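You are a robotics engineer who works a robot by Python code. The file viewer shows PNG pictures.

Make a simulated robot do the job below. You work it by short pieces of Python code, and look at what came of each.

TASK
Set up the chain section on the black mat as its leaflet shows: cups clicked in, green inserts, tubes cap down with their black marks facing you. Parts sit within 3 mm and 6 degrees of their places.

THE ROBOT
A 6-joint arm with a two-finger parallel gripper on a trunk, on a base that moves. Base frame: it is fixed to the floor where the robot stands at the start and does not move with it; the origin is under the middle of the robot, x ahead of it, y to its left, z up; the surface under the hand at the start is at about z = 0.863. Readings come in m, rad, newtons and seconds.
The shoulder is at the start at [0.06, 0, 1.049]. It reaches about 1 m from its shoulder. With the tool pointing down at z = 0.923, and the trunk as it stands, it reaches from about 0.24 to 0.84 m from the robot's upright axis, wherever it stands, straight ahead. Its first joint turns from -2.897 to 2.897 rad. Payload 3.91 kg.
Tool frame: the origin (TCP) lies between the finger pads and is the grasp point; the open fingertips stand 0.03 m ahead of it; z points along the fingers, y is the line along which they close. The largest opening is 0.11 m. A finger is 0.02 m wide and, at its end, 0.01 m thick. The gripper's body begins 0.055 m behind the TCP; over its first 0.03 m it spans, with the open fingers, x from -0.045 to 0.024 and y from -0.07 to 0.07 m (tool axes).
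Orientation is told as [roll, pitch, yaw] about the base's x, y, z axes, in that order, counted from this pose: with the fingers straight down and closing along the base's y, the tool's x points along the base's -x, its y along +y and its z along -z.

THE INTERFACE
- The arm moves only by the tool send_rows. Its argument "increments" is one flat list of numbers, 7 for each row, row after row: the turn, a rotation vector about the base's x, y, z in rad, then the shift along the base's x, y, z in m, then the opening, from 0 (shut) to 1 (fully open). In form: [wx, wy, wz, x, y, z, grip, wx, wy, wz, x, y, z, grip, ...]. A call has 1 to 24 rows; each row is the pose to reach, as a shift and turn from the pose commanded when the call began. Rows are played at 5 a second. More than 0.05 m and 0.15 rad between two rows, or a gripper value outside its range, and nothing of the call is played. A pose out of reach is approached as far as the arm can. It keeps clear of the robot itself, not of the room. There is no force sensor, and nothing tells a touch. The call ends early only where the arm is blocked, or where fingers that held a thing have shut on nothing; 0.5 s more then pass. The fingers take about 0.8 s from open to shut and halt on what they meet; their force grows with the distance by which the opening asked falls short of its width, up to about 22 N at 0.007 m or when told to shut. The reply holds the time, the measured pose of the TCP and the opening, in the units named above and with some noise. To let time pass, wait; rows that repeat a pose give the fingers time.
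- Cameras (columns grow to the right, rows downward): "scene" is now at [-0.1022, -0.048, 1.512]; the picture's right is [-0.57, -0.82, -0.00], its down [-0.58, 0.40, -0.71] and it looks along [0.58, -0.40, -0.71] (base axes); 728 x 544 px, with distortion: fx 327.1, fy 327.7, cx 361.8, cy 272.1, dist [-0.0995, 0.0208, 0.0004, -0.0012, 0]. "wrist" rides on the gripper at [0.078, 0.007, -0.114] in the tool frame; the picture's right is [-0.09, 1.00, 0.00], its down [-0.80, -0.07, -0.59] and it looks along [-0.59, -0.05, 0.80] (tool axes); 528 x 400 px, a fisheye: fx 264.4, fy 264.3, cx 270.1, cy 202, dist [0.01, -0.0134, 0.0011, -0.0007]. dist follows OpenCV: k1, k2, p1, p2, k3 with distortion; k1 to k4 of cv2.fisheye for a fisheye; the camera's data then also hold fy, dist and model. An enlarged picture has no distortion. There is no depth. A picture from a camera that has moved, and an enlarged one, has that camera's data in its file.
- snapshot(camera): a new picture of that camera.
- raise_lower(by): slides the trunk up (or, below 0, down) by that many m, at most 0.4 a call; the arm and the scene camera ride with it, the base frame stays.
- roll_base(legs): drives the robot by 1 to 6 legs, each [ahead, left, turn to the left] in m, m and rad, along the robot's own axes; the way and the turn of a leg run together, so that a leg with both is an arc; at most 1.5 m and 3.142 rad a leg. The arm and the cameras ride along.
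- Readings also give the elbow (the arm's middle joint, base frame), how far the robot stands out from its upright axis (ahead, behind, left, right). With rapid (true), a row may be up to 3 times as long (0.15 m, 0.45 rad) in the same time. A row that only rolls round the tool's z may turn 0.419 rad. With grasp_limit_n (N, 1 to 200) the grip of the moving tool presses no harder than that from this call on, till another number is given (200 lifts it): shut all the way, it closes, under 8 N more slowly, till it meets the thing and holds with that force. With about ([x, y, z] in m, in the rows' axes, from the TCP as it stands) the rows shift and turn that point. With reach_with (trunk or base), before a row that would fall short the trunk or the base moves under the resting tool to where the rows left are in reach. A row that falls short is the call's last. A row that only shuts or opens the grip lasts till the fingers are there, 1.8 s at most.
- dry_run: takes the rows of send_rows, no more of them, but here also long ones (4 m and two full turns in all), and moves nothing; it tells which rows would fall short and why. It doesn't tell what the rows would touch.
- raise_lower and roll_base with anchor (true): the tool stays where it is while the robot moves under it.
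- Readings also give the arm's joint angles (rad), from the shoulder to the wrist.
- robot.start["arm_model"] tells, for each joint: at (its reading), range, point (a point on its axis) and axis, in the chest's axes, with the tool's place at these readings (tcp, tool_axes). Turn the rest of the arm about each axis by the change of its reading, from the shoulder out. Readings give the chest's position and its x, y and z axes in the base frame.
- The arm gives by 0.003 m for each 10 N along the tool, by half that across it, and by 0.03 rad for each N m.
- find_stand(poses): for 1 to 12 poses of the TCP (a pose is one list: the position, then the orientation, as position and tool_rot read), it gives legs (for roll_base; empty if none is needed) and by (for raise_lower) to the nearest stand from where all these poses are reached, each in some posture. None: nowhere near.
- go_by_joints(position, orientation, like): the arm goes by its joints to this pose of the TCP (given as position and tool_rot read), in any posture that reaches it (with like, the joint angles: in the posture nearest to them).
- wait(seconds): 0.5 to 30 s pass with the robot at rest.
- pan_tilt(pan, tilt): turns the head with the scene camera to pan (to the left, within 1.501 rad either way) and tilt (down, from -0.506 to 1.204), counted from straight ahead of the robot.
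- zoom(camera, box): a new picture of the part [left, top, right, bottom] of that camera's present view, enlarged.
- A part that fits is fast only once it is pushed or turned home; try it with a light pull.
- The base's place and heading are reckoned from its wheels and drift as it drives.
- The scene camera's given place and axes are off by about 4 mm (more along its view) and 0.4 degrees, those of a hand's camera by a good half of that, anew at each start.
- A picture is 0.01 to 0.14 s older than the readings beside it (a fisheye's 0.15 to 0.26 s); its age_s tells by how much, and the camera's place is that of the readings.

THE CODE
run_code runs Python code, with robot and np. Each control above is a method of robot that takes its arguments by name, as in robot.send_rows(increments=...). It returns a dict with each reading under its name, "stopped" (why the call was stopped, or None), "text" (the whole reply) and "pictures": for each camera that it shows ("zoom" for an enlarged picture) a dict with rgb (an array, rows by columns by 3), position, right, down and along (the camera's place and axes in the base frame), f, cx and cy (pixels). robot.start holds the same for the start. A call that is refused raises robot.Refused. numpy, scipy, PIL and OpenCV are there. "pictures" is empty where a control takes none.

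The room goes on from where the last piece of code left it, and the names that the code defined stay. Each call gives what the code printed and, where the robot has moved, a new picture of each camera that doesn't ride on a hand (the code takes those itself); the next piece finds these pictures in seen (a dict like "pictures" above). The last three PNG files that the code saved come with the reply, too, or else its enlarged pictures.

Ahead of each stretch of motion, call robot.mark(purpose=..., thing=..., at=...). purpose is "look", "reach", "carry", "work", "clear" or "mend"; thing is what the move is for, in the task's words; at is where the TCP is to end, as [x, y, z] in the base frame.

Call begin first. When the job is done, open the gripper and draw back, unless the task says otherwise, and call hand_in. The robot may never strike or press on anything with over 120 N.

Request:
begin()

```text
The code runs in /workdir/runs/start0.
t: 0.0
position: [0.3263, -0.294, 1.2042]
tool_rot: [-0.001, -0.001, 0.0]
opening: 0.1099
joint angles: [0.668, 0.194, 0.0, 1.44, 0.0, 1.508, -0.668]
elbow: [0.0874, -0.0183, 1.4798]
trunk travel left (down, up): [-0.464, 0.076]
robot x, y, heading: [0.003, 0.0033, -0.001]
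stands out: [0.413, 0.28, 0.28, 0.364]
chest position: [0.0, -0.0003, 1.0486]
chest axes: [[1.0, 0.0, -0.0002], [0.0, 1.0, 0.0007], [0.0002, -0.0007, 1.0]]
head pan, tilt: [-0.607, 0.785]
at 0 s; pictures: scene
```

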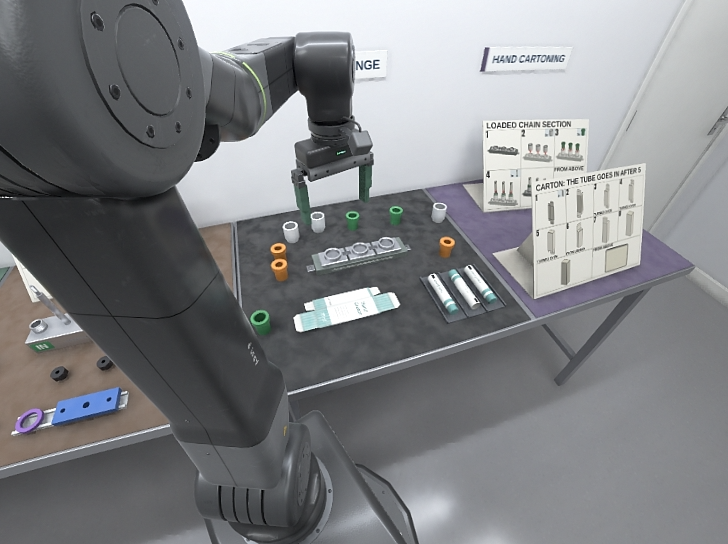

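```python
from PIL import Image
import cv2, json
print({k:v for k,v in robot.start.items() if k!='pictures'})
def save(p,name): Image.fromarray(np.asarray(p['rgb']).astype(np.uint8)).save(name)
r=robot.zoom(camera='scene',box=[475,112,600,220]); p=r['pictures']['zoom']; save(p,'leaf.png'); print({k:v for k,v in p.items() if k!='rgb'}, p['rgb'].shape)
r=robot.zoom(camera='scene',box=[240,180,520,350]); p=r['pictures']['zoom']; save(p,'mat.png')
r=robot.snapshot(camera='wrist'); p=r['pictures']['wrist']; save(p,'w.png'); print({k:v for k,v in p.items() if k!='rgb'})
```

```text
{'stopped': None, 'text': 't: 0.0\nposition: [0.3263, -0.294, 1.2042]\ntool_rot: [-0.001, -0.001, 0.0]\nopening: 0.1099\njoint angles: [0.668, 0.194, 0.0, 1.44, 0.0, 1.508, -0.668]\nelbow: [0.0874, -0.0183, 1.4798]\ntrunk travel left (down, up): [-0.464, 0.076]\nrobot x, y, heading: [0.003, 0.0033, -0.001]\nstands out: [0.413, 0.28, 0.28, 0.364]\nchest position: [0.0, -0.0003, 1.0486]\nchest axes: [[1.0, 0.0, -0.0002], [0.0, 1.0, 0.0007], [0.0002, -0.0007, 1.0]]\nhead pan, tilt: [-0.607, 0.785]', 't': 0.0, 'position': [0.3263, -0.294, 1.2042], 'tool_rot': [-0.001, -0.001, 0.0], 'opening': 0.1099, 'joint angles': [0.668, 0.194, 0.0, 1.44, 0.0, 1.508, -0.668], 'elbow': [0.0874, -0.0183, 1.4798], 'trunk travel left (down, up)': [-0.464, 0.076], 'robot x, y, heading': [0.003, 0.0033, -0.001], 'stands out': [0.413, 0.28, 0.28, 0.364], 'chest position': [0.0, -0.0003, 1.0486], 'chest axes': [[1.0, 0.0, -0.0002], [0.0, 1.0, 0.0007], [0.0002, -0.0007, 1.0]], 'head pan, tilt': [-0.607, 0.785], 'arm_model': {'at': [0.66864, 0.19356, 0.0, 1.43937, 0.0, 1.50849, -0.66881], 'range': [[-2.86234, 2.86234], [-1.46608, 2.05949], [0.0, 0.0], [0.03491, 2.6529], [-2.86234, 2.86234], [-2.00713, 2.00713], [-3.00197, 3.00197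]], 'point': [[0.0598, 0.0006, -0.1799], [0.0598, 0.0007, 0.0001], [0.0792, -0.0146, 0.1267], [0.0861, -0.0198, 0.4317], [0.1739, -0.0892, 0.3747], [0.3252, -0.2918, 0.3597], [0.3253, -0.2919, 0.2897]], 'axis': [[0.0002, -0.0007, -1.0], [0.62, 0.7846, -0.0004], [0.0, 0.0, 0.0], [0.62, 0.7846, -0.0004], [0.7831, -0.6188, -0.0616], [0.62, 0.7846, -0.0005], [0.0002, -0.0008, -1.0]], 'slides': [False, False, False, False, False, False, False], 'tcp': [0.3253, -0.292, 0.1547], 'tool_axes': [[-1.0, -0.0001, -0.0002], [-0.0001, 1.0, -0.0008], [0.0002, -0.0008, -1.0]]}}
{'position': array([-0.1022, -0.048 ,  1.512 ]), 'right': array([-5.708e-01, -8.211e-01, -5.000e-04]), 'down': array([-0.5812,  0.4044, -0.7062]), 'along': array([ 0.58  , -0.4028, -0.708 ]), 'f': 1479.2, 'cx': -479.4, 'cy': 781.7, 'age_s': 0.019} (543, 728, 3)
{'position': array([ 0.2494, -0.2876,  1.3193]), 'right': array([8.760e-02, 9.961e-01, 1.000e-04]), 'down': array([ 0.8016, -0.0705,  0.5936]), 'along': array([ 0.5914, -0.0519, -0.8047]), 'f': 264.4, 'cx': 270.1, 'cy': 202.0, 'fy': 264.3, 'dist': array([ 0.01  , -0.0134,  0.0011, -0.0007]), 'model': 'fisheye', 'age_s': 0.165}
at 0 s; pictures: leaf.png, mat.png, w.png
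```

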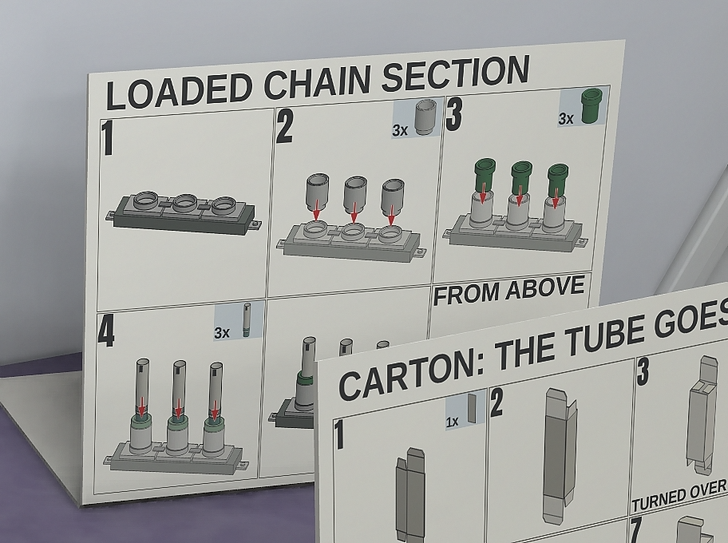

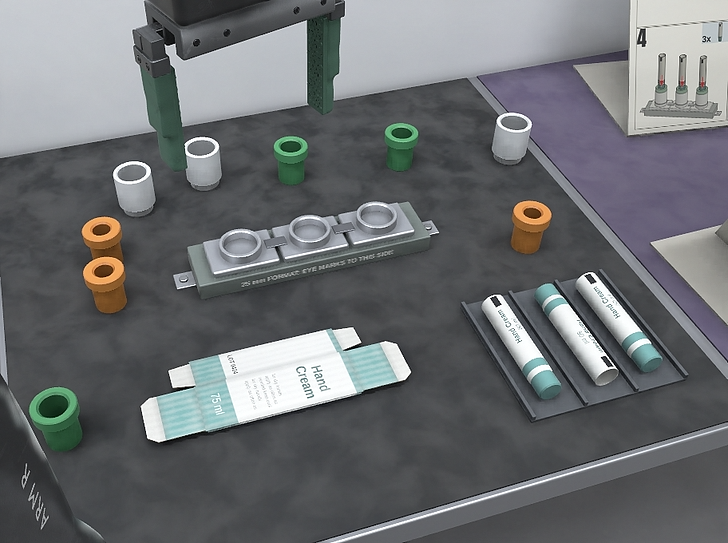

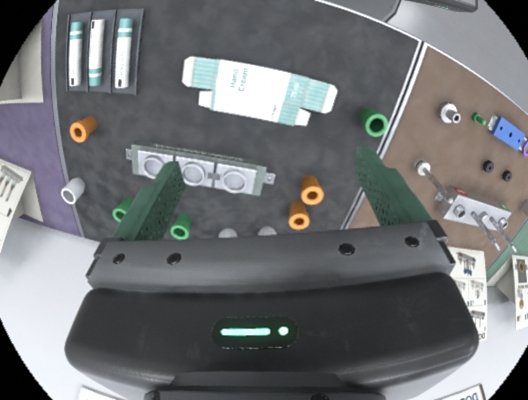

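```python
r=robot.zoom(camera='scene',box=[515,122,595,172]); p=r['pictures']['zoom']; save(p,'a.png')
r=robot.zoom(camera='scene',box=[478,162,558,215]); p=r['pictures']['zoom']; save(p,'b.png')
r=robot.zoom(camera='scene',box=[300,215,420,295]); p=r['pictures']['zoom']; save(p,'c.png')
```

```text
at 0 s; pictures: a.png, b.png, c.png
```

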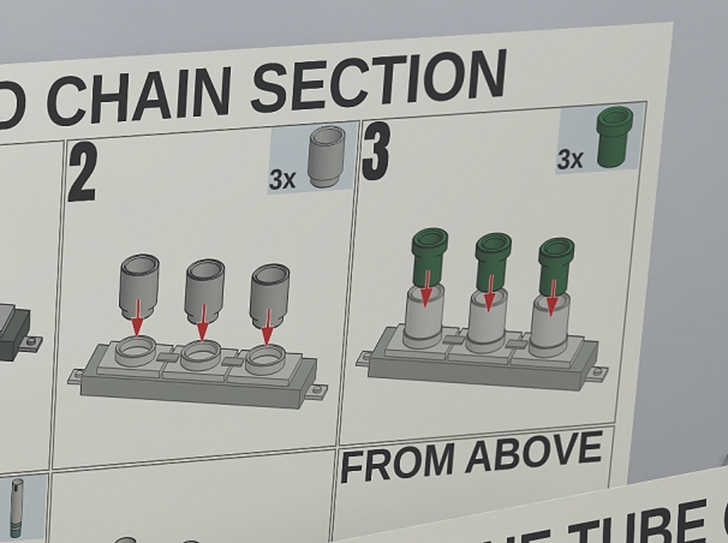

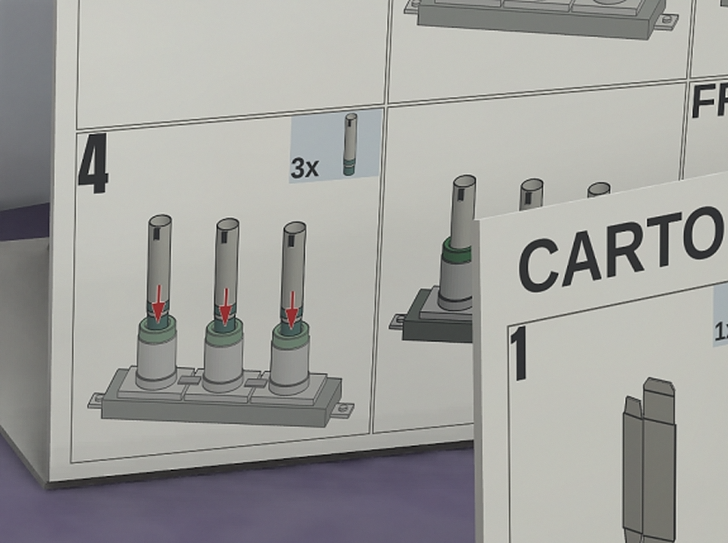

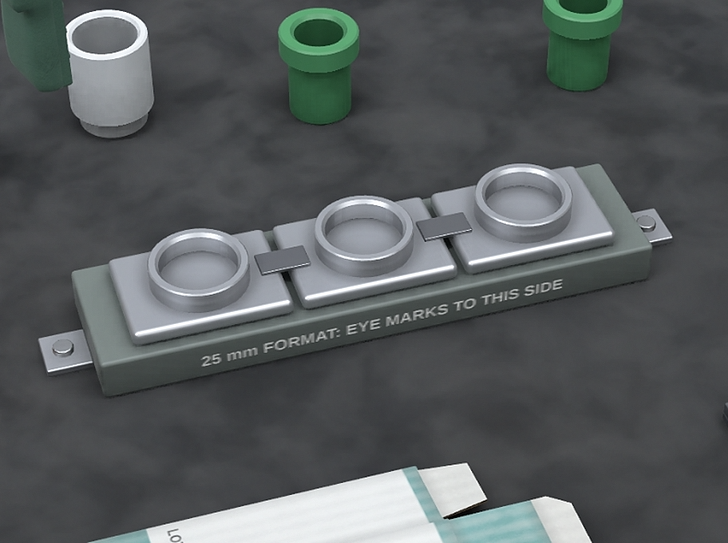

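```python
Z={}
def zm(name,cam,box):
    r=robot.zoom(camera=cam,box=box); p=r['pictures']['zoom']; Z[name]=p; save(p,name+'.png'); return p
Z['sec']=r['pictures']['zoom']
zm('tubes','scene',[410,250,520,332])
zm('cupsL','scene',[262,195,372,277])
zm('cupsR','scene',[365,188,475,270])
```

```text
at 0 s; pictures: tubes.png, cupsL.png, cupsR.png
```

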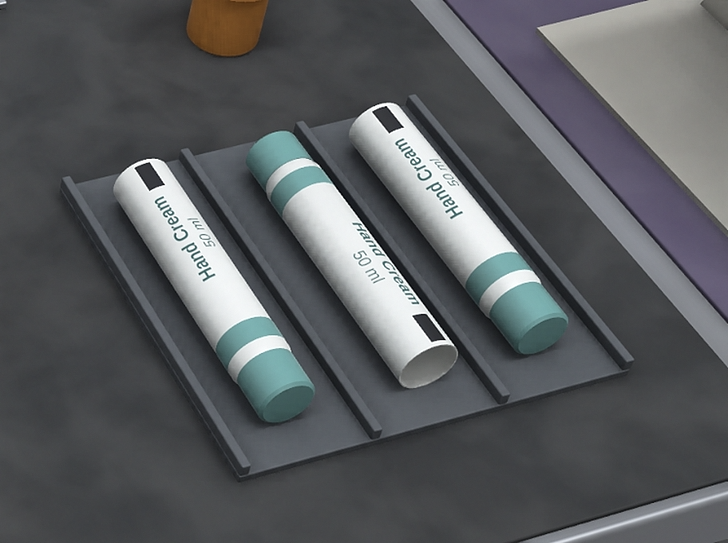

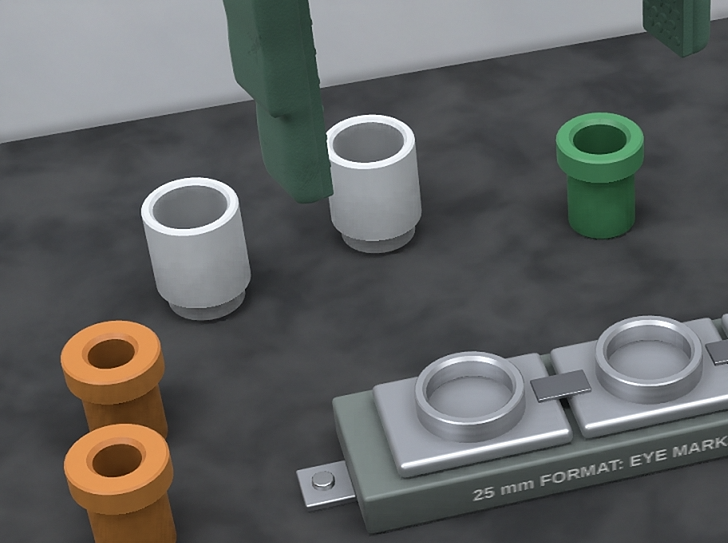

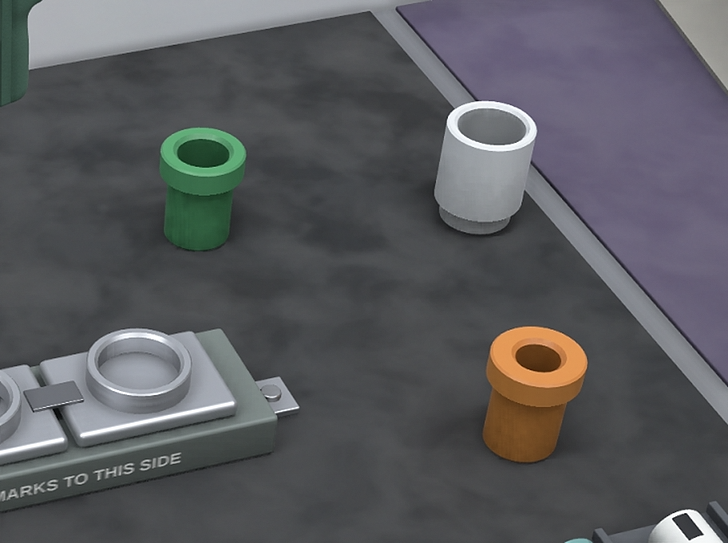

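```python
zm('green0','scene',[230,295,296,345])
zm('w_tubes','wrist',[50,0,170,105])
zm('w_sec','wrist',[115,120,290,230])
zm('w_g0','wrist',[330,90,420,158])
for k in Z: print(k,{a:b for a,b in Z[k].items() if a!='rgb'},Z[k]['rgb'].shape)
```

```text
sec {'position': array([-0.1022, -0.048 ,  1.512 ]), 'right': array([-5.708e-01, -8.211e-01, -5.000e-04]), 'down': array([-0.5812,  0.4044, -0.7062]), 'along': array([ 0.58  , -0.4028, -0.708 ]), 'f': 1971.8, 'cx': 374.4, 'cy': 374.9, 'age_s': 0.019} (543, 728, 3)
tubes {'position': array([-0.1022, -0.048 ,  1.512 ]), 'right': array([-5.708e-01, -8.211e-01, -5.000e-04]), 'down': array([-0.5812,  0.4044, -0.7062]), 'along': array([ 0.58  , -0.4028, -0.708 ]), 'f': 2081.1, 'cx': -307.7, 'cy': 147.9, 'age_s': 0.019} (543, 728, 3)
cupsL {'position': array([-0.1022, -0.048 ,  1.512 ]), 'right': array([-5.708e-01, -8.211e-01, -5.000e-04]), 'down': array([-0.5812,  0.4044, -0.7062]), 'along': array([ 0.58  , -0.4028, -0.708 ]), 'f': 2136.0, 'cx': 660.7, 'cy': 510.1, 'age_s': 0.019} (543, 728, 3)
cupsR {'position': array([-0.1022, -0.048 ,  1.512 ]), 'right': array([-5.708e-01, -8.211e-01, -5.000e-04]), 'down': array([-0.5812,  0.4044, -0.7062]), 'along': array([ 0.58  , -0.4028, -0.708 ]), 'f': 2120.3, 'cx': -20.9, 'cy': 555.8, 'age_s': 0.019} (543, 728, 3)
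green0 {'position': array([-0.1022, -0.048 ,  1.512 ]), 'right': array([-5.708e-01, -8.211e-01, -5.000e-04]), 'down': array([-0.5812,  0.4044, -0.7062]), 'along': array([ 0.58  , -0.4028, -0.708 ]), 'f': 3468.4, 'cx': 1426.6, 'cy': -243.7, 'age_s': 0.019} (543, 728, 3)
w_tubes {'position': array([ 0.2494, -0.2876,  1.3193]), 'right': array([8.760e-02, 9.961e-01, 1.000e-04]), 'down': array([ 0.8016, -0.0705,  0.5936]), 'along': array([ 0.5914, -0.0519, -0.8047]), 'f': 303.4, 'cx': 650.5, 'cy': 650.5, 'age_s': 0.165} (528, 528, 3)
w_sec {'position': array([ 0.2494, -0.2876,  1.3193]), 'right': array([8.760e-02, 9.961e-01, 1.000e-04]), 'down': array([ 0.8016, -0.0705,  0.5936]), 'along': array([ 0.5914, -0.0519, -0.8047]), 'f': 688.2, 'cx': 474.3, 'cy': 347.7, 'age_s': 0.165} (528, 528, 3)
w_g0 {'position': array([ 0.2494, -0.2876,  1.3193]), 'right': array([8.760e-02, 9.961e-01, 1.000e-04]), 'down': array([ 0.8016, -0.0705,  0.5936]), 'along': array([ 0.5914, -0.0519, -0.8047]), 'f': 1170.6, 'cx': -272.6, 'cy': 662.8, 'age_s': 0.165} (528, 528, 3)
at 0 s; pictures: w_tubes.png, w_sec.png, w_g0.png
```

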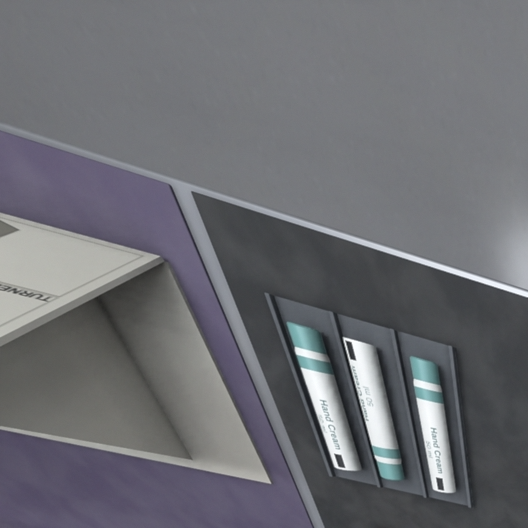

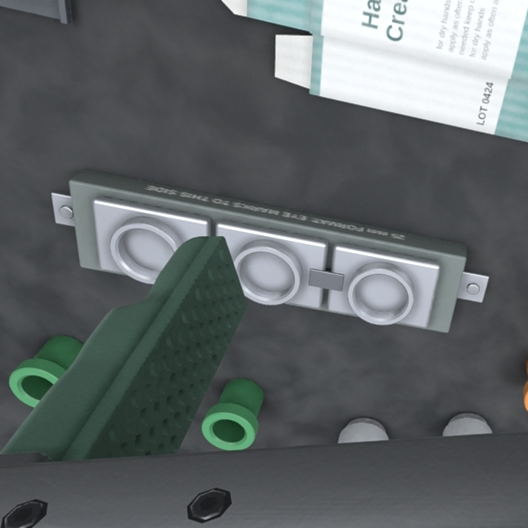

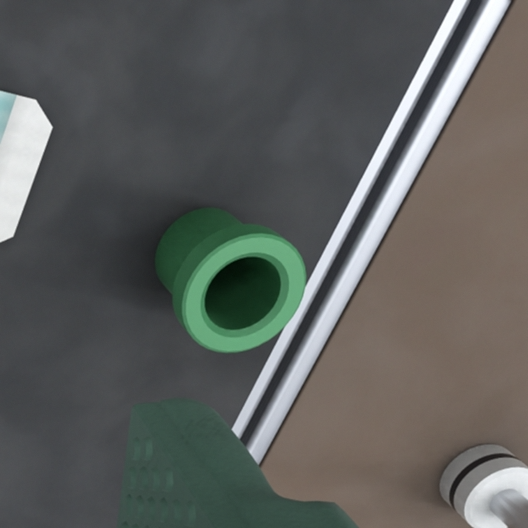

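```python
from scipy.spatial.transform import Rotation as Rot
from scipy.optimize import least_squares
np.set_printoptions(precision=4,suppress=True,linewidth=160)
def camR(p):
    M=np.stack([p['right'],p['down'],p['along']],1).astype(float)
    u,s,vt=np.linalg.svd(M); return u@vt
def ray(p,uv):
    d=camR(p)@np.array([(uv[0]-p['cx'])/p['f'],(uv[1]-p['cy'])/p['f'],1.0]); return np.array(p['position'],float),d/np.linalg.norm(d)
def proj(p,X):
    X=np.asarray(X,float); c=(X-np.array(p['position']))@camR(p)
    return np.stack([p['cx']+p['f']*c[...,0]/c[...,2],p['cy']+p['f']*c[...,1]/c[...,2]],-1)
def onz(p,uv,z):
    o,d=ray(p,uv); return o+d*(z-o[2])/d[2]
def tri(*obs):
    A=np.zeros((3,3));b=np.zeros(3)
    for p,uv in obs:
        o,d=ray(p,uv);M=np.eye(3)-np.outer(d,d);A+=M;b+=M@o
    X=np.linalg.solve(A,b)
    return X,[round(float(np.linalg.norm(np.cross(X-ray(p,uv)[0],ray(p,uv)[1])))*1000,2) for p,uv in obs]
print('boltL',tri((Z['sec'],(62,346)),(Z['w_sec'],(473,289))))
print('boltR',tri((Z['sec'],(646,219)),(Z['w_sec'],(66,213))))
print('ringL',tri((Z['sec'],(198,262)),(Z['w_sec'],(381,296))))
print('ringM',tri((Z['sec'],(364,227)),(Z['w_sec'],(267,275))))
print('ringR',tri((Z['sec'],(524,195)),(Z['w_sec'],(145,254))))
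print('green1',tri((Z['sec'],(318,32)),(Z['w_sec'],(228,431))))
print('green2',tri((Z['cupsR'],(203,152)),(Z['w_sec'],(37,386))))
save(Z['green0'],'green0.png')
```

```text
boltL (array([ 0.5358, -0.312 ,  0.8541]), [2.36, 2.36])
boltR (array([ 0.4361, -0.5904,  0.8708]), [3.13, 3.13])
ringL (array([ 0.5127, -0.3771,  0.892 ]), [2.66, 2.66])
ringM (array([ 0.4846, -0.4529,  0.8971]), [2.77, 2.77])
ringR (array([ 0.4595, -0.5304,  0.8985]), [3.59, 3.59])
green1 (array([ 0.6356, -0.5282,  0.891 ]), [3.79, 3.79])
green2 (array([ 0.5459, -0.6348,  0.9239]), [4.41, 4.41])
at 0 s; pictures: green0.png
```

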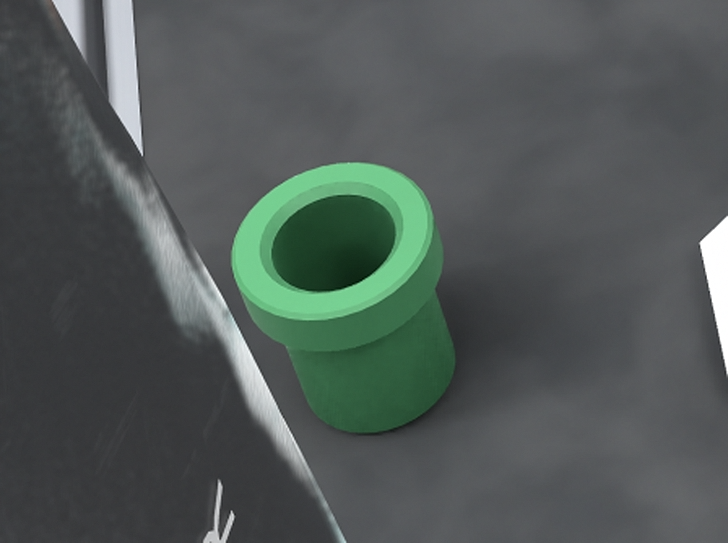

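```python
T0=0.863
def standing(p,bot_uv,top_uv,wtop_px):
    B=onz(p,bot_uv,T0)
    o,d=ray(p,top_uv)
    t=np.dot(B[:2]-o[:2],d[:2])/np.dot(d[:2],d[:2]); X=o+t*d
    dep=(X-o)@camR(p)[:,2]
    return B,X,wtop_px*dep/p['f']
print('cupA',standing(Z['cupsL'],(206,293),(191,206),100))
print('cupB',standing(Z['cupsL'],(378,227),(369,142),91))
print('cupC',standing(Z['cupsR'],(475,211),(491,126),90))
print('g1',standing(Z['cupsL'],(601,216),(600,138),88))
print('g2',standing(Z['cupsR'],(197,227),(203,152),86))
print('g0',standing(Z['green0'],(383,372),(334,240),200))
for n,uv in [('bl',(106,396)),('br',(651,279))]:
    print(n,onz(Z['sec'],uv,T0))
for z in (0.89,0.90,0.91):
    print(z,[onz(Z['sec'],uv,z) for uv in [(198,262),(364,227),(524,195)]])
    print(z,[onz(Z['w_sec'],uv,z) for uv in [(381,296),(267,275),(145,254)]])
print('tray',[onz(Z['tubes'],uv,T0) for uv in [(240,480),(633,370),(412,108),(62,190)]])
print('tubes',[onz(Z['tubes'],uv,T0+0.0155) for uv in [(288,402),(139,180),(275,153),(428,366),(542,335),(376,123)]])
S=robot.start['pictures']['scene']
def und(p,uv):
    K=np.array([[p['f'],0,p['cx']],[0,p.get('fy',p['f']),p['cy']],[0,0,1]])
    a=np.array([[uv]],float)
    if p.get('model')=='fisheye': n=cv2.fisheye.undistortPoints(a,K,np.array(p['dist']))[0,0]
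    else: n=cv2.undistortPoints(a,K,np.array(p['dist']))[0,0]
    return (p['cx']+p['f']*n[0],p['cy']+p['f']*n[1])
for n,uv in [('front edge L',(290,392)),('front edge R',(533,320)),('back L',(236,222)),('back R',(424,188)),('leaf carton FL',(534,298)),('leaf carton FR',(640,264)),('leaf carton back',(492,253)),('leaf chain FL',(483,212)),('leaf chain back',(463,184)),('table corner',(694,266))]:
    print(n,onz(S,und(S,uv),T0))
```

```text
cupA (array([ 0.6738, -0.3226,  0.863 ]), array([ 0.6735, -0.3234,  0.9143]), np.float64(0.04606789052185561))
cupB (array([ 0.6717, -0.4153,  0.863 ]), array([ 0.6715, -0.4158,  0.9137]), np.float64(0.04347711410440786))
cupC (array([ 0.4896, -0.7706,  0.863 ]), array([ 0.49  , -0.7703,  0.9145]), np.float64(0.044887662138765105))
g1 (array([ 0.6161, -0.5108,  0.863 ]), array([ 0.6159, -0.5112,  0.9098]), np.float64(0.042412503286277124))
g2 (array([ 0.5608, -0.6442,  0.863 ]), array([ 0.561 , -0.644 ,  0.9086]), np.float64(0.042669831572205934))
g0 (array([ 0.403 , -0.1134,  0.863 ]), array([ 0.403 , -0.1133,  0.9119]), np.float64(0.0429168323944476))
bl [ 0.4887 -0.3081  0.863 ]
br [ 0.4066 -0.5659  0.863 ]
0.89 [array([ 0.5168, -0.3764,  0.89  ]), array([ 0.4928, -0.4552,  0.89  ]), array([ 0.4677, -0.5331,  0.89  ])]
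0.89 [array([ 0.5119, -0.3794,  0.89  ]), array([ 0.4871, -0.4581,  0.89  ]), array([ 0.4629, -0.5392,  0.89  ])]
0.9 [array([ 0.5069, -0.3712,  0.9   ]), array([ 0.4832, -0.4486,  0.9   ]), array([ 0.4586, -0.5253,  0.9   ])]
0.9 [array([ 0.5058, -0.3773,  0.9   ]), array([ 0.4816, -0.4541,  0.9   ]), array([ 0.4579, -0.5333,  0.9   ])]
0.91 [array([ 0.4969, -0.3659,  0.91  ]), array([ 0.4737, -0.4421,  0.91  ]), array([ 0.4494, -0.5175,  0.91  ])]
0.91 [array([ 0.4996, -0.3751,  0.91  ]), array([ 0.476 , -0.4502,  0.91  ]), array([ 0.4529, -0.5275,  0.91  ])]
tray [array([ 0.1643, -0.4863,  0.863 ]), array([ 0.1131, -0.6533,  0.863 ]), array([ 0.2657, -0.6969,  0.863 ]), array([ 0.3172, -0.5336,  0.863 ])]
tubes [array([ 0.1735, -0.5173,  0.8785]), array([ 0.293 , -0.5527,  0.8785]), array([ 0.2715, -0.6117,  0.8785]), array([ 0.1548, -0.575 ,  0.8785]), array([ 0.1397, -0.624 ,  0.8785]), array([ 0.2595, -0.6613,  0.8785])]
front edge L [ 0.2261 -0.0942  0.863 ]
front edge R [ 0.0445 -0.6737  0.863 ]
back L [ 0.8673 -0.2052  0.863 ]
back R [ 0.6657 -0.8711  0.863 ]
leaf carton FL [ 0.0868 -0.7393  0.863 ]
leaf carton FR [-0.034  -1.1461  0.863 ]
leaf carton back [ 0.2711 -0.7878  0.863 ]
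leaf chain FL [ 0.4306 -0.9359  0.863 ]
leaf chain back [ 0.6027 -1.0215  0.863 ]
table corner [-0.1484 -1.2966  0.863 ]
at 0 s; pictures: none, as the robot has not moved
```

```python
zm('base','scene',[170,330,620,544])
print('leg',onz(S,und(S,(557,385)),0))
yw=-0.297
poses=[[0.674,-0.323,0.90,0,0,yw],[0.672,-0.415,0.90,0,0,yw],[0.49,-0.77,0.90,0,0,yw],[0.49,-0.77,1.03,0,0,yw],[0.403,-0.113,0.9,0,0,yw],[0.483,-0.449,0.95,0,0,yw]]
print(robot.find_stand(poses=poses)['text'])
for i in range(3):
    r=robot.snapshot(camera='wrist'); print(r['text'], r['pictures']['wrist']['position'])
print([m for m in dir(robot) if not m.startswith('_')])
```

```text
leg [-0.0836 -1.2588  0.    ]
legs: [[0.075, -0.375, 0.0]]
by: -0.1
taken [ 0.2494 -0.2876  1.3193]
taken [ 0.2494 -0.2876  1.3193]
taken [ 0.2494 -0.2876  1.3193]
['Refused', 'start']
at 0 s; pictures: scene, base.png
```

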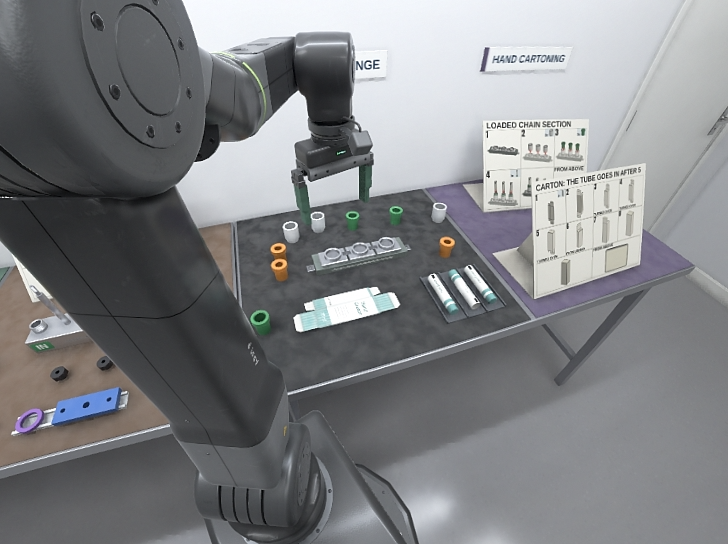

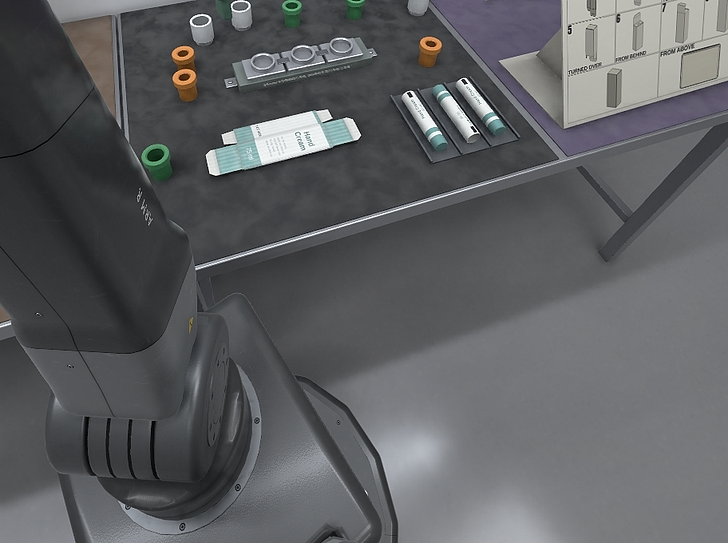

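```python
print('leg2',onz(Z['base'],(208,310),0), onz(Z['base'],(200,280),0.8))
AM=robot.start['arm_model']; q0=np.array(AM['at']); QR=np.array(AM['range'])
def fk(q,frames=False):
    R=np.eye(3);t=np.zeros(3);pts=[]
    for i in range(7):
        a=np.array(AM['axis'][i]);p=np.array(AM['point'][i]); pts.append(R@p+t)
        if np.linalg.norm(a)<.5: continue
        Ri=Rot.from_rotvec(a/np.linalg.norm(a)*(q[i]-q0[i])).as_matrix()
        t=t+R@(p-Ri@p);R=R@Ri
    P=R@np.array(AM['tcp'])+t; Rt=R@np.array(AM['tool_axes']).T
    return (P,Rt,pts) if frames else (P,Rt)
IDX=[0,1,3,4,5,6]
def ik(P,R,seed):
    def f(x):
        q=np.zeros(7);q[IDX]=x;p,r=fk(q)
        return np.r_[p-P,0.3*Rot.from_matrix(r@R.T).as_rotvec()]
    s=least_squares(f,np.array(seed)[IDX]); q=np.zeros(7);q[IDX]=s.x
    ok=np.linalg.norm(s.fun)<1e-4 and np.all(q>=QR[:,0]-1e-9) and np.all(q<=QR[:,1]+1e-9)
    return q,ok
R0=np.diag([-1.,1,-1])
def Rtool(rpy): return Rot.from_euler('xyz',rpy).as_matrix()@R0
def rpy_of(R): return Rot.from_matrix(R@R0.T).as_euler('xyz')
U=np.array([np.cos(yw),np.sin(yw),0]);V=np.array([-np.sin(yw),np.cos(yw),0]);EZ=np.array([0,0,1.])
print('tool z with pitch -0.8',Rtool([0,-0.8,yw])[:,2])
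for du,dv in [(-0.01,-0.22),(-0.02,-0.28)]:
    ch=du*U+dv*V+1.0486*EZ; print('stand',ch)
    L=[('cupA',[0.674,-0.323,0.92],[0,0,yw]),('cupB',[0.672,-0.415,1.02],[0,0,yw]),('cupC',[0.49,-0.77,1.02],[0,0,yw]),('g0',[0.403,-0.113,0.92],[0,0,yw]),('sec',[0.483,-0.449,0.96],[0,0,yw]),
       ('t1pick',[0.26,-0.543,0.89],[0,0.5,yw]),('t3pick',[0.23,-0.652,0.89],[0,0.5,yw]),('t2pick',[0.185,-0.585,0.89],[0,-0.7,yw]),
       ('place30',[0.483,-0.449,1.0],[0,-1.07,yw]),('place45',[0.483,-0.449,1.0],[0,-0.785,yw]),('place45+35',[0.483,-0.449,1.0],[0,-0.785,yw+0.6]),('place45-35',[0.483,-0.449,1.0],[0,-0.785,yw-0.6])]
    for n,P,o in L:
        print(n,*ik(np.array(P)-ch,Rtool(o),q0))
```

```text
leg2 [ 0.5188 -0.1154  0.    ] [ 0.2365 -0.0895  0.8   ]
tool z with pitch -0.8 [ 0.6859 -0.2099 -0.6967]
stand [-0.0739 -0.2074  1.0486]
cupA [0.074  1.1236 0.     0.7497 0.0008 1.2685 0.2227] True
cupB [0.2039 1.0862 0.     0.5363 0.0007 1.5193 0.093 ] True
cupC [ 0.7545  1.2373  0.      0.229   0.0005  1.6757 -0.4575] True
g0 [-0.3737  0.6378  0.      1.7608  0.0011  0.7428  0.6698] True
sec [ 0.3356  0.7742  0.      1.3309  0.0008  1.0368 -0.039 ] True
t1pick [ 0.6573  0.8805  0.      1.5202 -0.1806  1.2192 -0.2568] True
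t3pick [ 0.8429  0.9778  0.      1.3075 -0.2608  1.3025 -0.4194] True
t2pick [ 1.3115  0.705   0.      1.8466  1.3145  0.6011 -2.1513] True
place30 [ 0.6476  0.6071  0.      1.7986  2.3335  0.4302 -2.5547] True
place45 [ 0.3721  0.5567  0.      1.7124  0.5414  0.104  -0.5918] True
place45+35 [ 0.5946  0.6235  0.      1.5167  0.9959  0.7194 -1.5851] True
place45-35 [ 0.3377  0.6112  0.      1.9091 -1.7681  0.392   2.2012] True
stand [-0.1011 -0.2619  1.0486]
cupA [-0.0045  1.176   0.      0.6387  0.0008  1.327   0.3013] True
cupB [0.1232 1.1286 0.     0.451  0.0007 1.5622 0.1737] True
cupC [ 0.6752  1.1506  0.      0.4071  0.0005  1.5844 -0.3783] True
g0 [-0.4612  0.6987  0.      1.6357  0.0011  0.8069  0.7575] True
sec [0.227  0.7812 0.     1.3173 0.0008 1.0434 0.0696] True
t1pick [ 0.5371  0.8576  0.      1.5631 -0.1216  1.2116 -0.169 ] True
t3pick [ 0.7399  0.9364  0.      1.3951 -0.2161  1.2757 -0.3309] True
t2pick [ 1.2193  0.6688  0.      1.9643  1.5066  0.5404 -2.286 ] True
place30 [ 0.1967  0.6258  0.      1.8871  0.2038 -0.447  -0.1354] True
place45 [ 0.2356  0.5752  0.      1.784   0.0405 -0.0034  0.0033] False
place45+35 [ 0.4615  0.6092  0.      1.542   1.0038  0.6193 -1.5027] True
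place45-35 [ 0.1719  0.6322  0.      1.8715 -1.5779  0.4874  2.1393] True
at 0 s; pictures: none, as the robot has not moved
```

```python
robot.mark(purpose='reach',thing='cups on the black mat',at=[0.247,-0.526,1.204])
r=robot.roll_base(legs=[[-0.079,-0.232,0.0]]); print(r['text']); last=r
r=robot.snapshot(camera='wrist'); save(r['pictures']['wrist'],'w.png'); print({k:v for k,v in r['pictures']['wrist'].items() if k!='rgb'})
```

```text
t: 2.1
position: [0.248, -0.5312, 1.2027]
tool_rot: [0.001, -0.001, 0.002]
opening: 0.1099
joint angles: [0.668, 0.195, 0.0, 1.438, 0.0, 1.508, -0.67]
elbow: [0.0125, -0.2552, 1.4834]
trunk travel left (down, up): [-0.464, 0.076]
robot x, y, heading: [-0.0765, -0.2383, -0.004]
stands out: [0.414, 0.28, 0.28, 0.364]
chest position: [-0.0774, -0.2372, 1.0487]
chest axes: [[1.0, 0.0008, -0.0002], [-0.0008, 1.0, 0.0009], [0.0002, -0.0009, 1.0]]
head pan, tilt: [-0.607, 0.785]
{'position': array([ 0.1718, -0.5243,  1.3164]), 'right': array([0.0882, 0.9961, 0.0009]), 'down': array([ 0.8008, -0.0714,  0.5946]), 'along': array([ 0.5923, -0.0517, -0.8041]), 'f': 264.4, 'cx': 270.1, 'cy': 202.0, 'fy': 264.3, 'dist': array([ 0.01  , -0.0134,  0.0011, -0.0007]), 'model': 'fisheye', 'age_s': 0.176}
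at 2 s; pictures: scene, w.png
```

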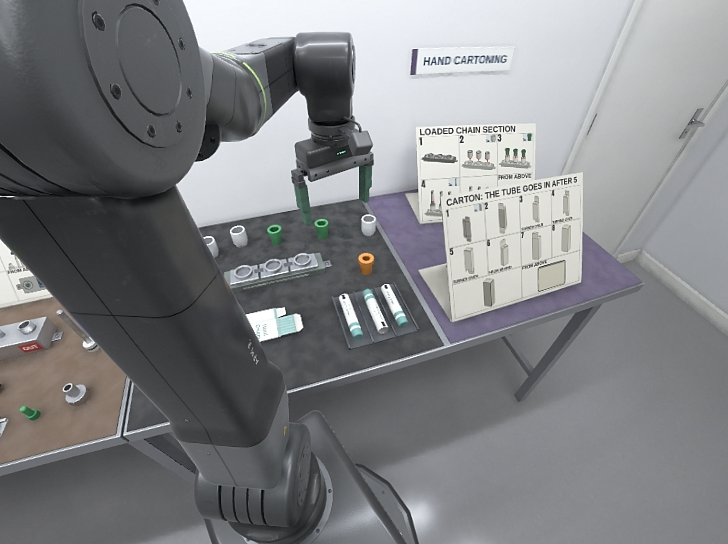

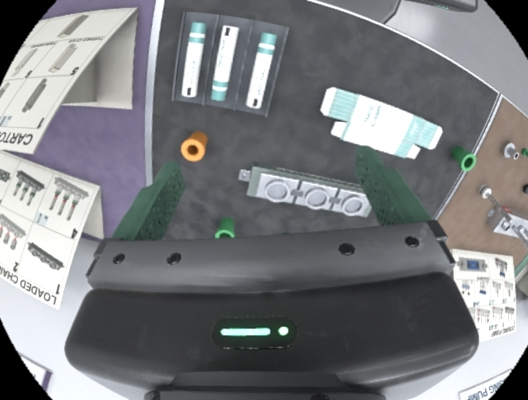

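```python
def rawproj(p,X):
    X=np.atleast_2d(np.asarray(X,float)); c=(X-np.array(p['position']))@camR(p)
    K=np.array([[p['f'],0,p['cx']],[0,p.get('fy',p['f']),p['cy']],[0,0,1]])
    if p.get('model')=='fisheye':
        return cv2.fisheye.projectPoints(c.reshape(-1,1,3),np.zeros(3),np.zeros(3),K,np.array(p['dist']))[0].reshape(-1,2)
    return cv2.projectPoints(c.reshape(-1,1,3),np.zeros(3),np.zeros(3),K,np.array(p['dist']))[0].reshape(-1,2)
CUR={}
def snap(cam,name=None):
    p=robot.snapshot(camera=cam)['pictures'][cam]; CUR[cam]=p
    if name: Z[name]=p; save(p,name+'.png')
    return p
def zat(name,cam,X,half,sv=True):
    p=CUR[cam]; uv=rawproj(p,X)[0]; d=np.linalg.norm(np.array(X)-p['position']); h=half/d*p['f']
    H,W=p['rgb'].shape[:2]; a=1.34 if cam=='scene' else 1
    box=[max(0,uv[0]-h*a),max(0,uv[1]-h),min(W,uv[0]+h*a),min(H,uv[1]+h)]
    z=robot.zoom(camera=cam,box=[int(round(b)) for b in box])['pictures']['zoom']; z['cam']=cam; z['t']=last['t']; z['tcp']=np.array(last['position']); z['rpy']=np.array(last['tool_rot']); Z[name]=z
    if sv: save(z,name+'.png')
    return z
snap('wrist'); snap('scene')
zat('s1_sec','scene',[0.483,-0.449,0.89],0.125,False)
zat('s1_tubes','scene',[0.215,-0.59,0.875],0.095,False)
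for n,X in [('cupA',[0.674,-0.323]),('cupB',[0.672,-0.415]),('cupC',[0.49,-0.77]),('g1',[0.616,-0.511]),('g2',[0.561,-0.644])]:
    zat('s1_'+n,'scene',X+[0.89],0.06,False)
zat('w1_sec','wrist',[0.483,-0.449,0.89],0.14)
zat('w1_tubes','wrist',[0.215,-0.59,0.875],0.085)
zm('w1_leaf','wrist',[0,140,100,290]);
```

```text
at 2 s; pictures: w1_sec.png, w1_tubes.png, w1_leaf.png
```

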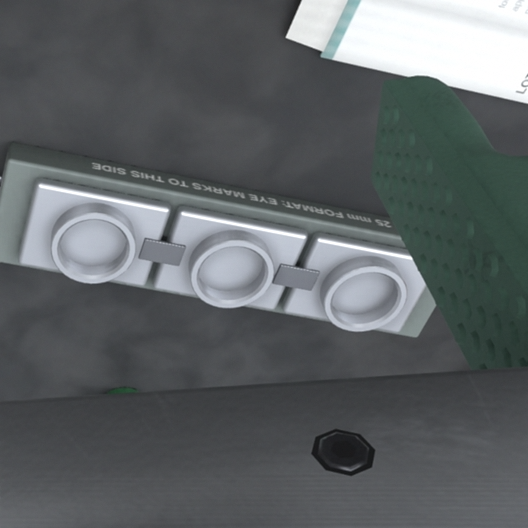

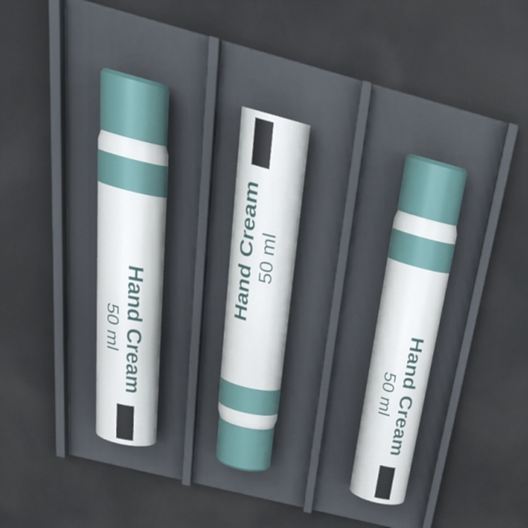

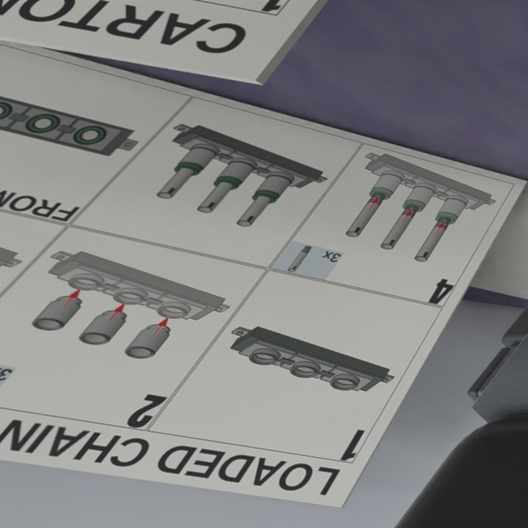

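```python
def mosaic(ims,name,cols=2,scale=1.0):
    ims=[np.asarray(i).astype(np.uint8) for i in ims]
    h=max(i.shape[0] for i in ims);w=max(i.shape[1] for i in ims);rows=-(-len(ims)//cols)
    M=np.zeros((rows*h,cols*w,3),np.uint8)
    for k,i in enumerate(ims): M[(k//cols)*h:(k//cols)*h+i.shape[0],(k%cols)*w:(k%cols)*w+i.shape[1]]=i
    if scale!=1: M=cv2.resize(M,None,fx=scale,fy=scale,interpolation=cv2.INTER_AREA if scale<1 else cv2.INTER_CUBIC)
    Image.fromarray(M).save(name)
mosaic([Z['s1_'+n]['rgb'] for n in ['cupA','cupB','cupC','sec']],'m.png')
save(Z['s1_tubes'],'t.png')
```

```text
at 2 s; pictures: m.png, t.png
```

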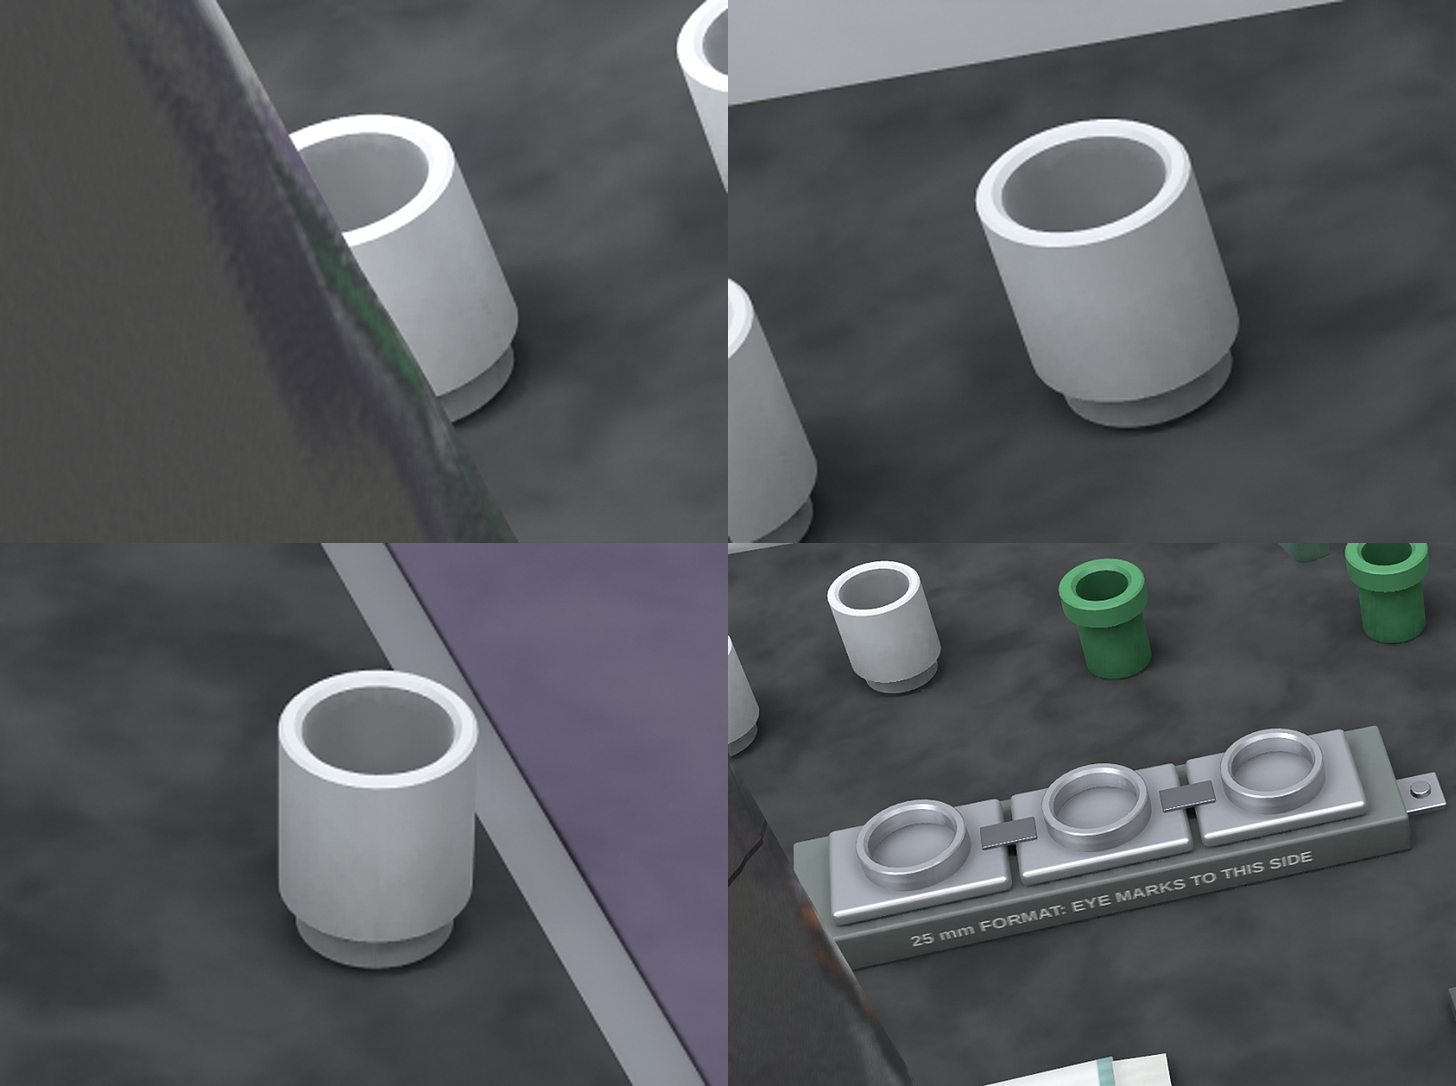

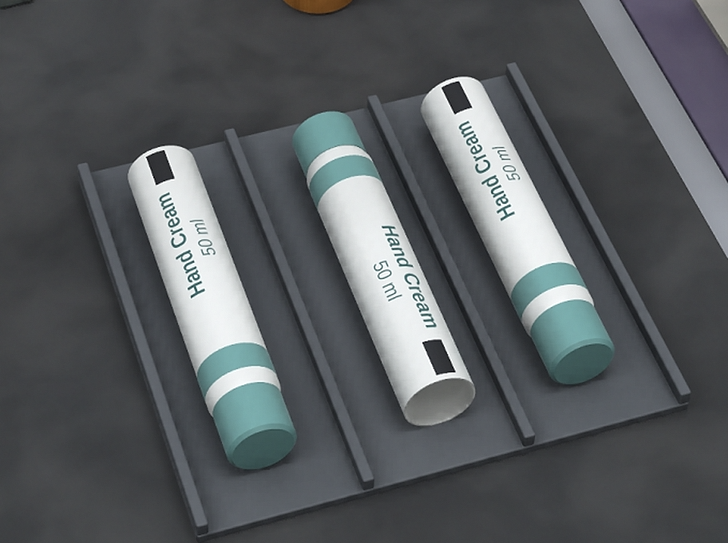

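```python
RG=[np.array([0.507,-0.376,0.897]),np.array([0.483,-0.453,0.897]),np.array([0.459,-0.530,0.897])]
for i in range(3):
    zat(f'w1_r{i}','wrist',RG[i],0.05,False); zat(f's1_r{i}','scene',RG[i],0.05,False)
mosaic([Z[f'w1_r{i}']['rgb'] for i in range(3)]+[Z[f's1_r{i}']['rgb'][:528,100:628] for i in range(3)],'m.png',3)
```

```text
at 2 s; pictures: m.png
```

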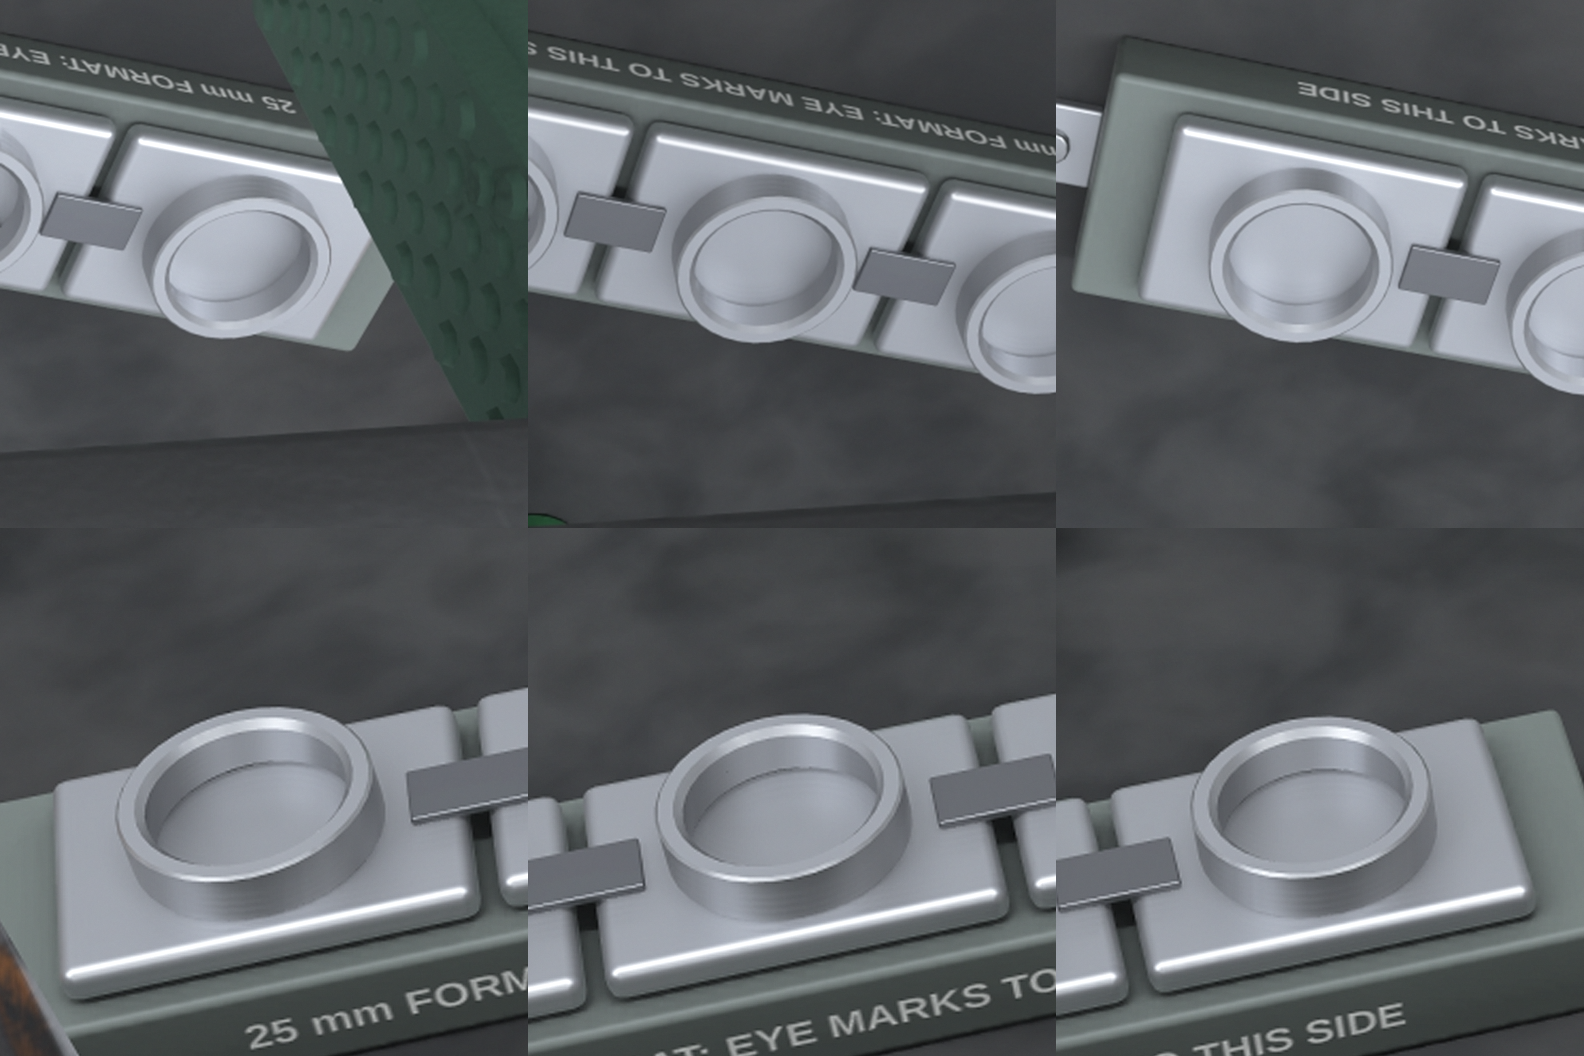

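```python
Pm=np.array(last['position']);Rm=Rtool(last['tool_rot'])
print('cam in tool',Rm.T@(CUR['wrist']['position']-Pm)); print(Rm.T@camR(CUR['wrist']))
Rs=Rtool(robot.start['tool_rot']);print(Rs.T@(Z['w_sec']['position']-np.array(robot.start['position'])));print(Rs.T@camR(Z['w_sec']))
ims=[]
for s in (-1,1):
    z=zat(f'fing{s}','wrist',Pm+Rm@np.array([0,s*0.057,0.005]),0.03,False)
    im=np.clip(z['rgb'].astype(float)*1.5,0,255).astype(np.uint8).copy()
    pts=[[0.01,s*0.055,-0.03],[0.01,s*0.055,0.03],[-0.01,s*0.055,0.03],[-0.01,s*0.055,-0.03]]
    uv=proj(z,Pm+np.array(pts)@Rm.T)
    cv2.polylines(im,[np.round(uv*16).astype(np.int32)],False,(255,0,0),1,cv2.LINE_AA,4)
    uv=proj(z,Pm+np.array([[0.01,s*0.055,0.03],[0.01,s*0.065,0.03]])@Rm.T)
    cv2.polylines(im,[np.round(uv*16).astype(np.int32)],False,(255,0,0),1,cv2.LINE_AA,4)
    ims.append(im)
mosaic(ims,'m.png',2,1.5)
```

```text
cam in tool [ 0.0761  0.0072 -0.1138]
[[-0.0902 -0.8013 -0.5914]
 [ 0.9959 -0.0724 -0.0537]
 [ 0.0002 -0.5938  0.8046]]
[ 0.0768  0.0063 -0.1152]
[[-0.0876 -0.8022 -0.5906]
 [ 0.9962 -0.0711 -0.0511]
 [-0.001  -0.5928  0.8054]]
at 2 s; pictures: m.png
```

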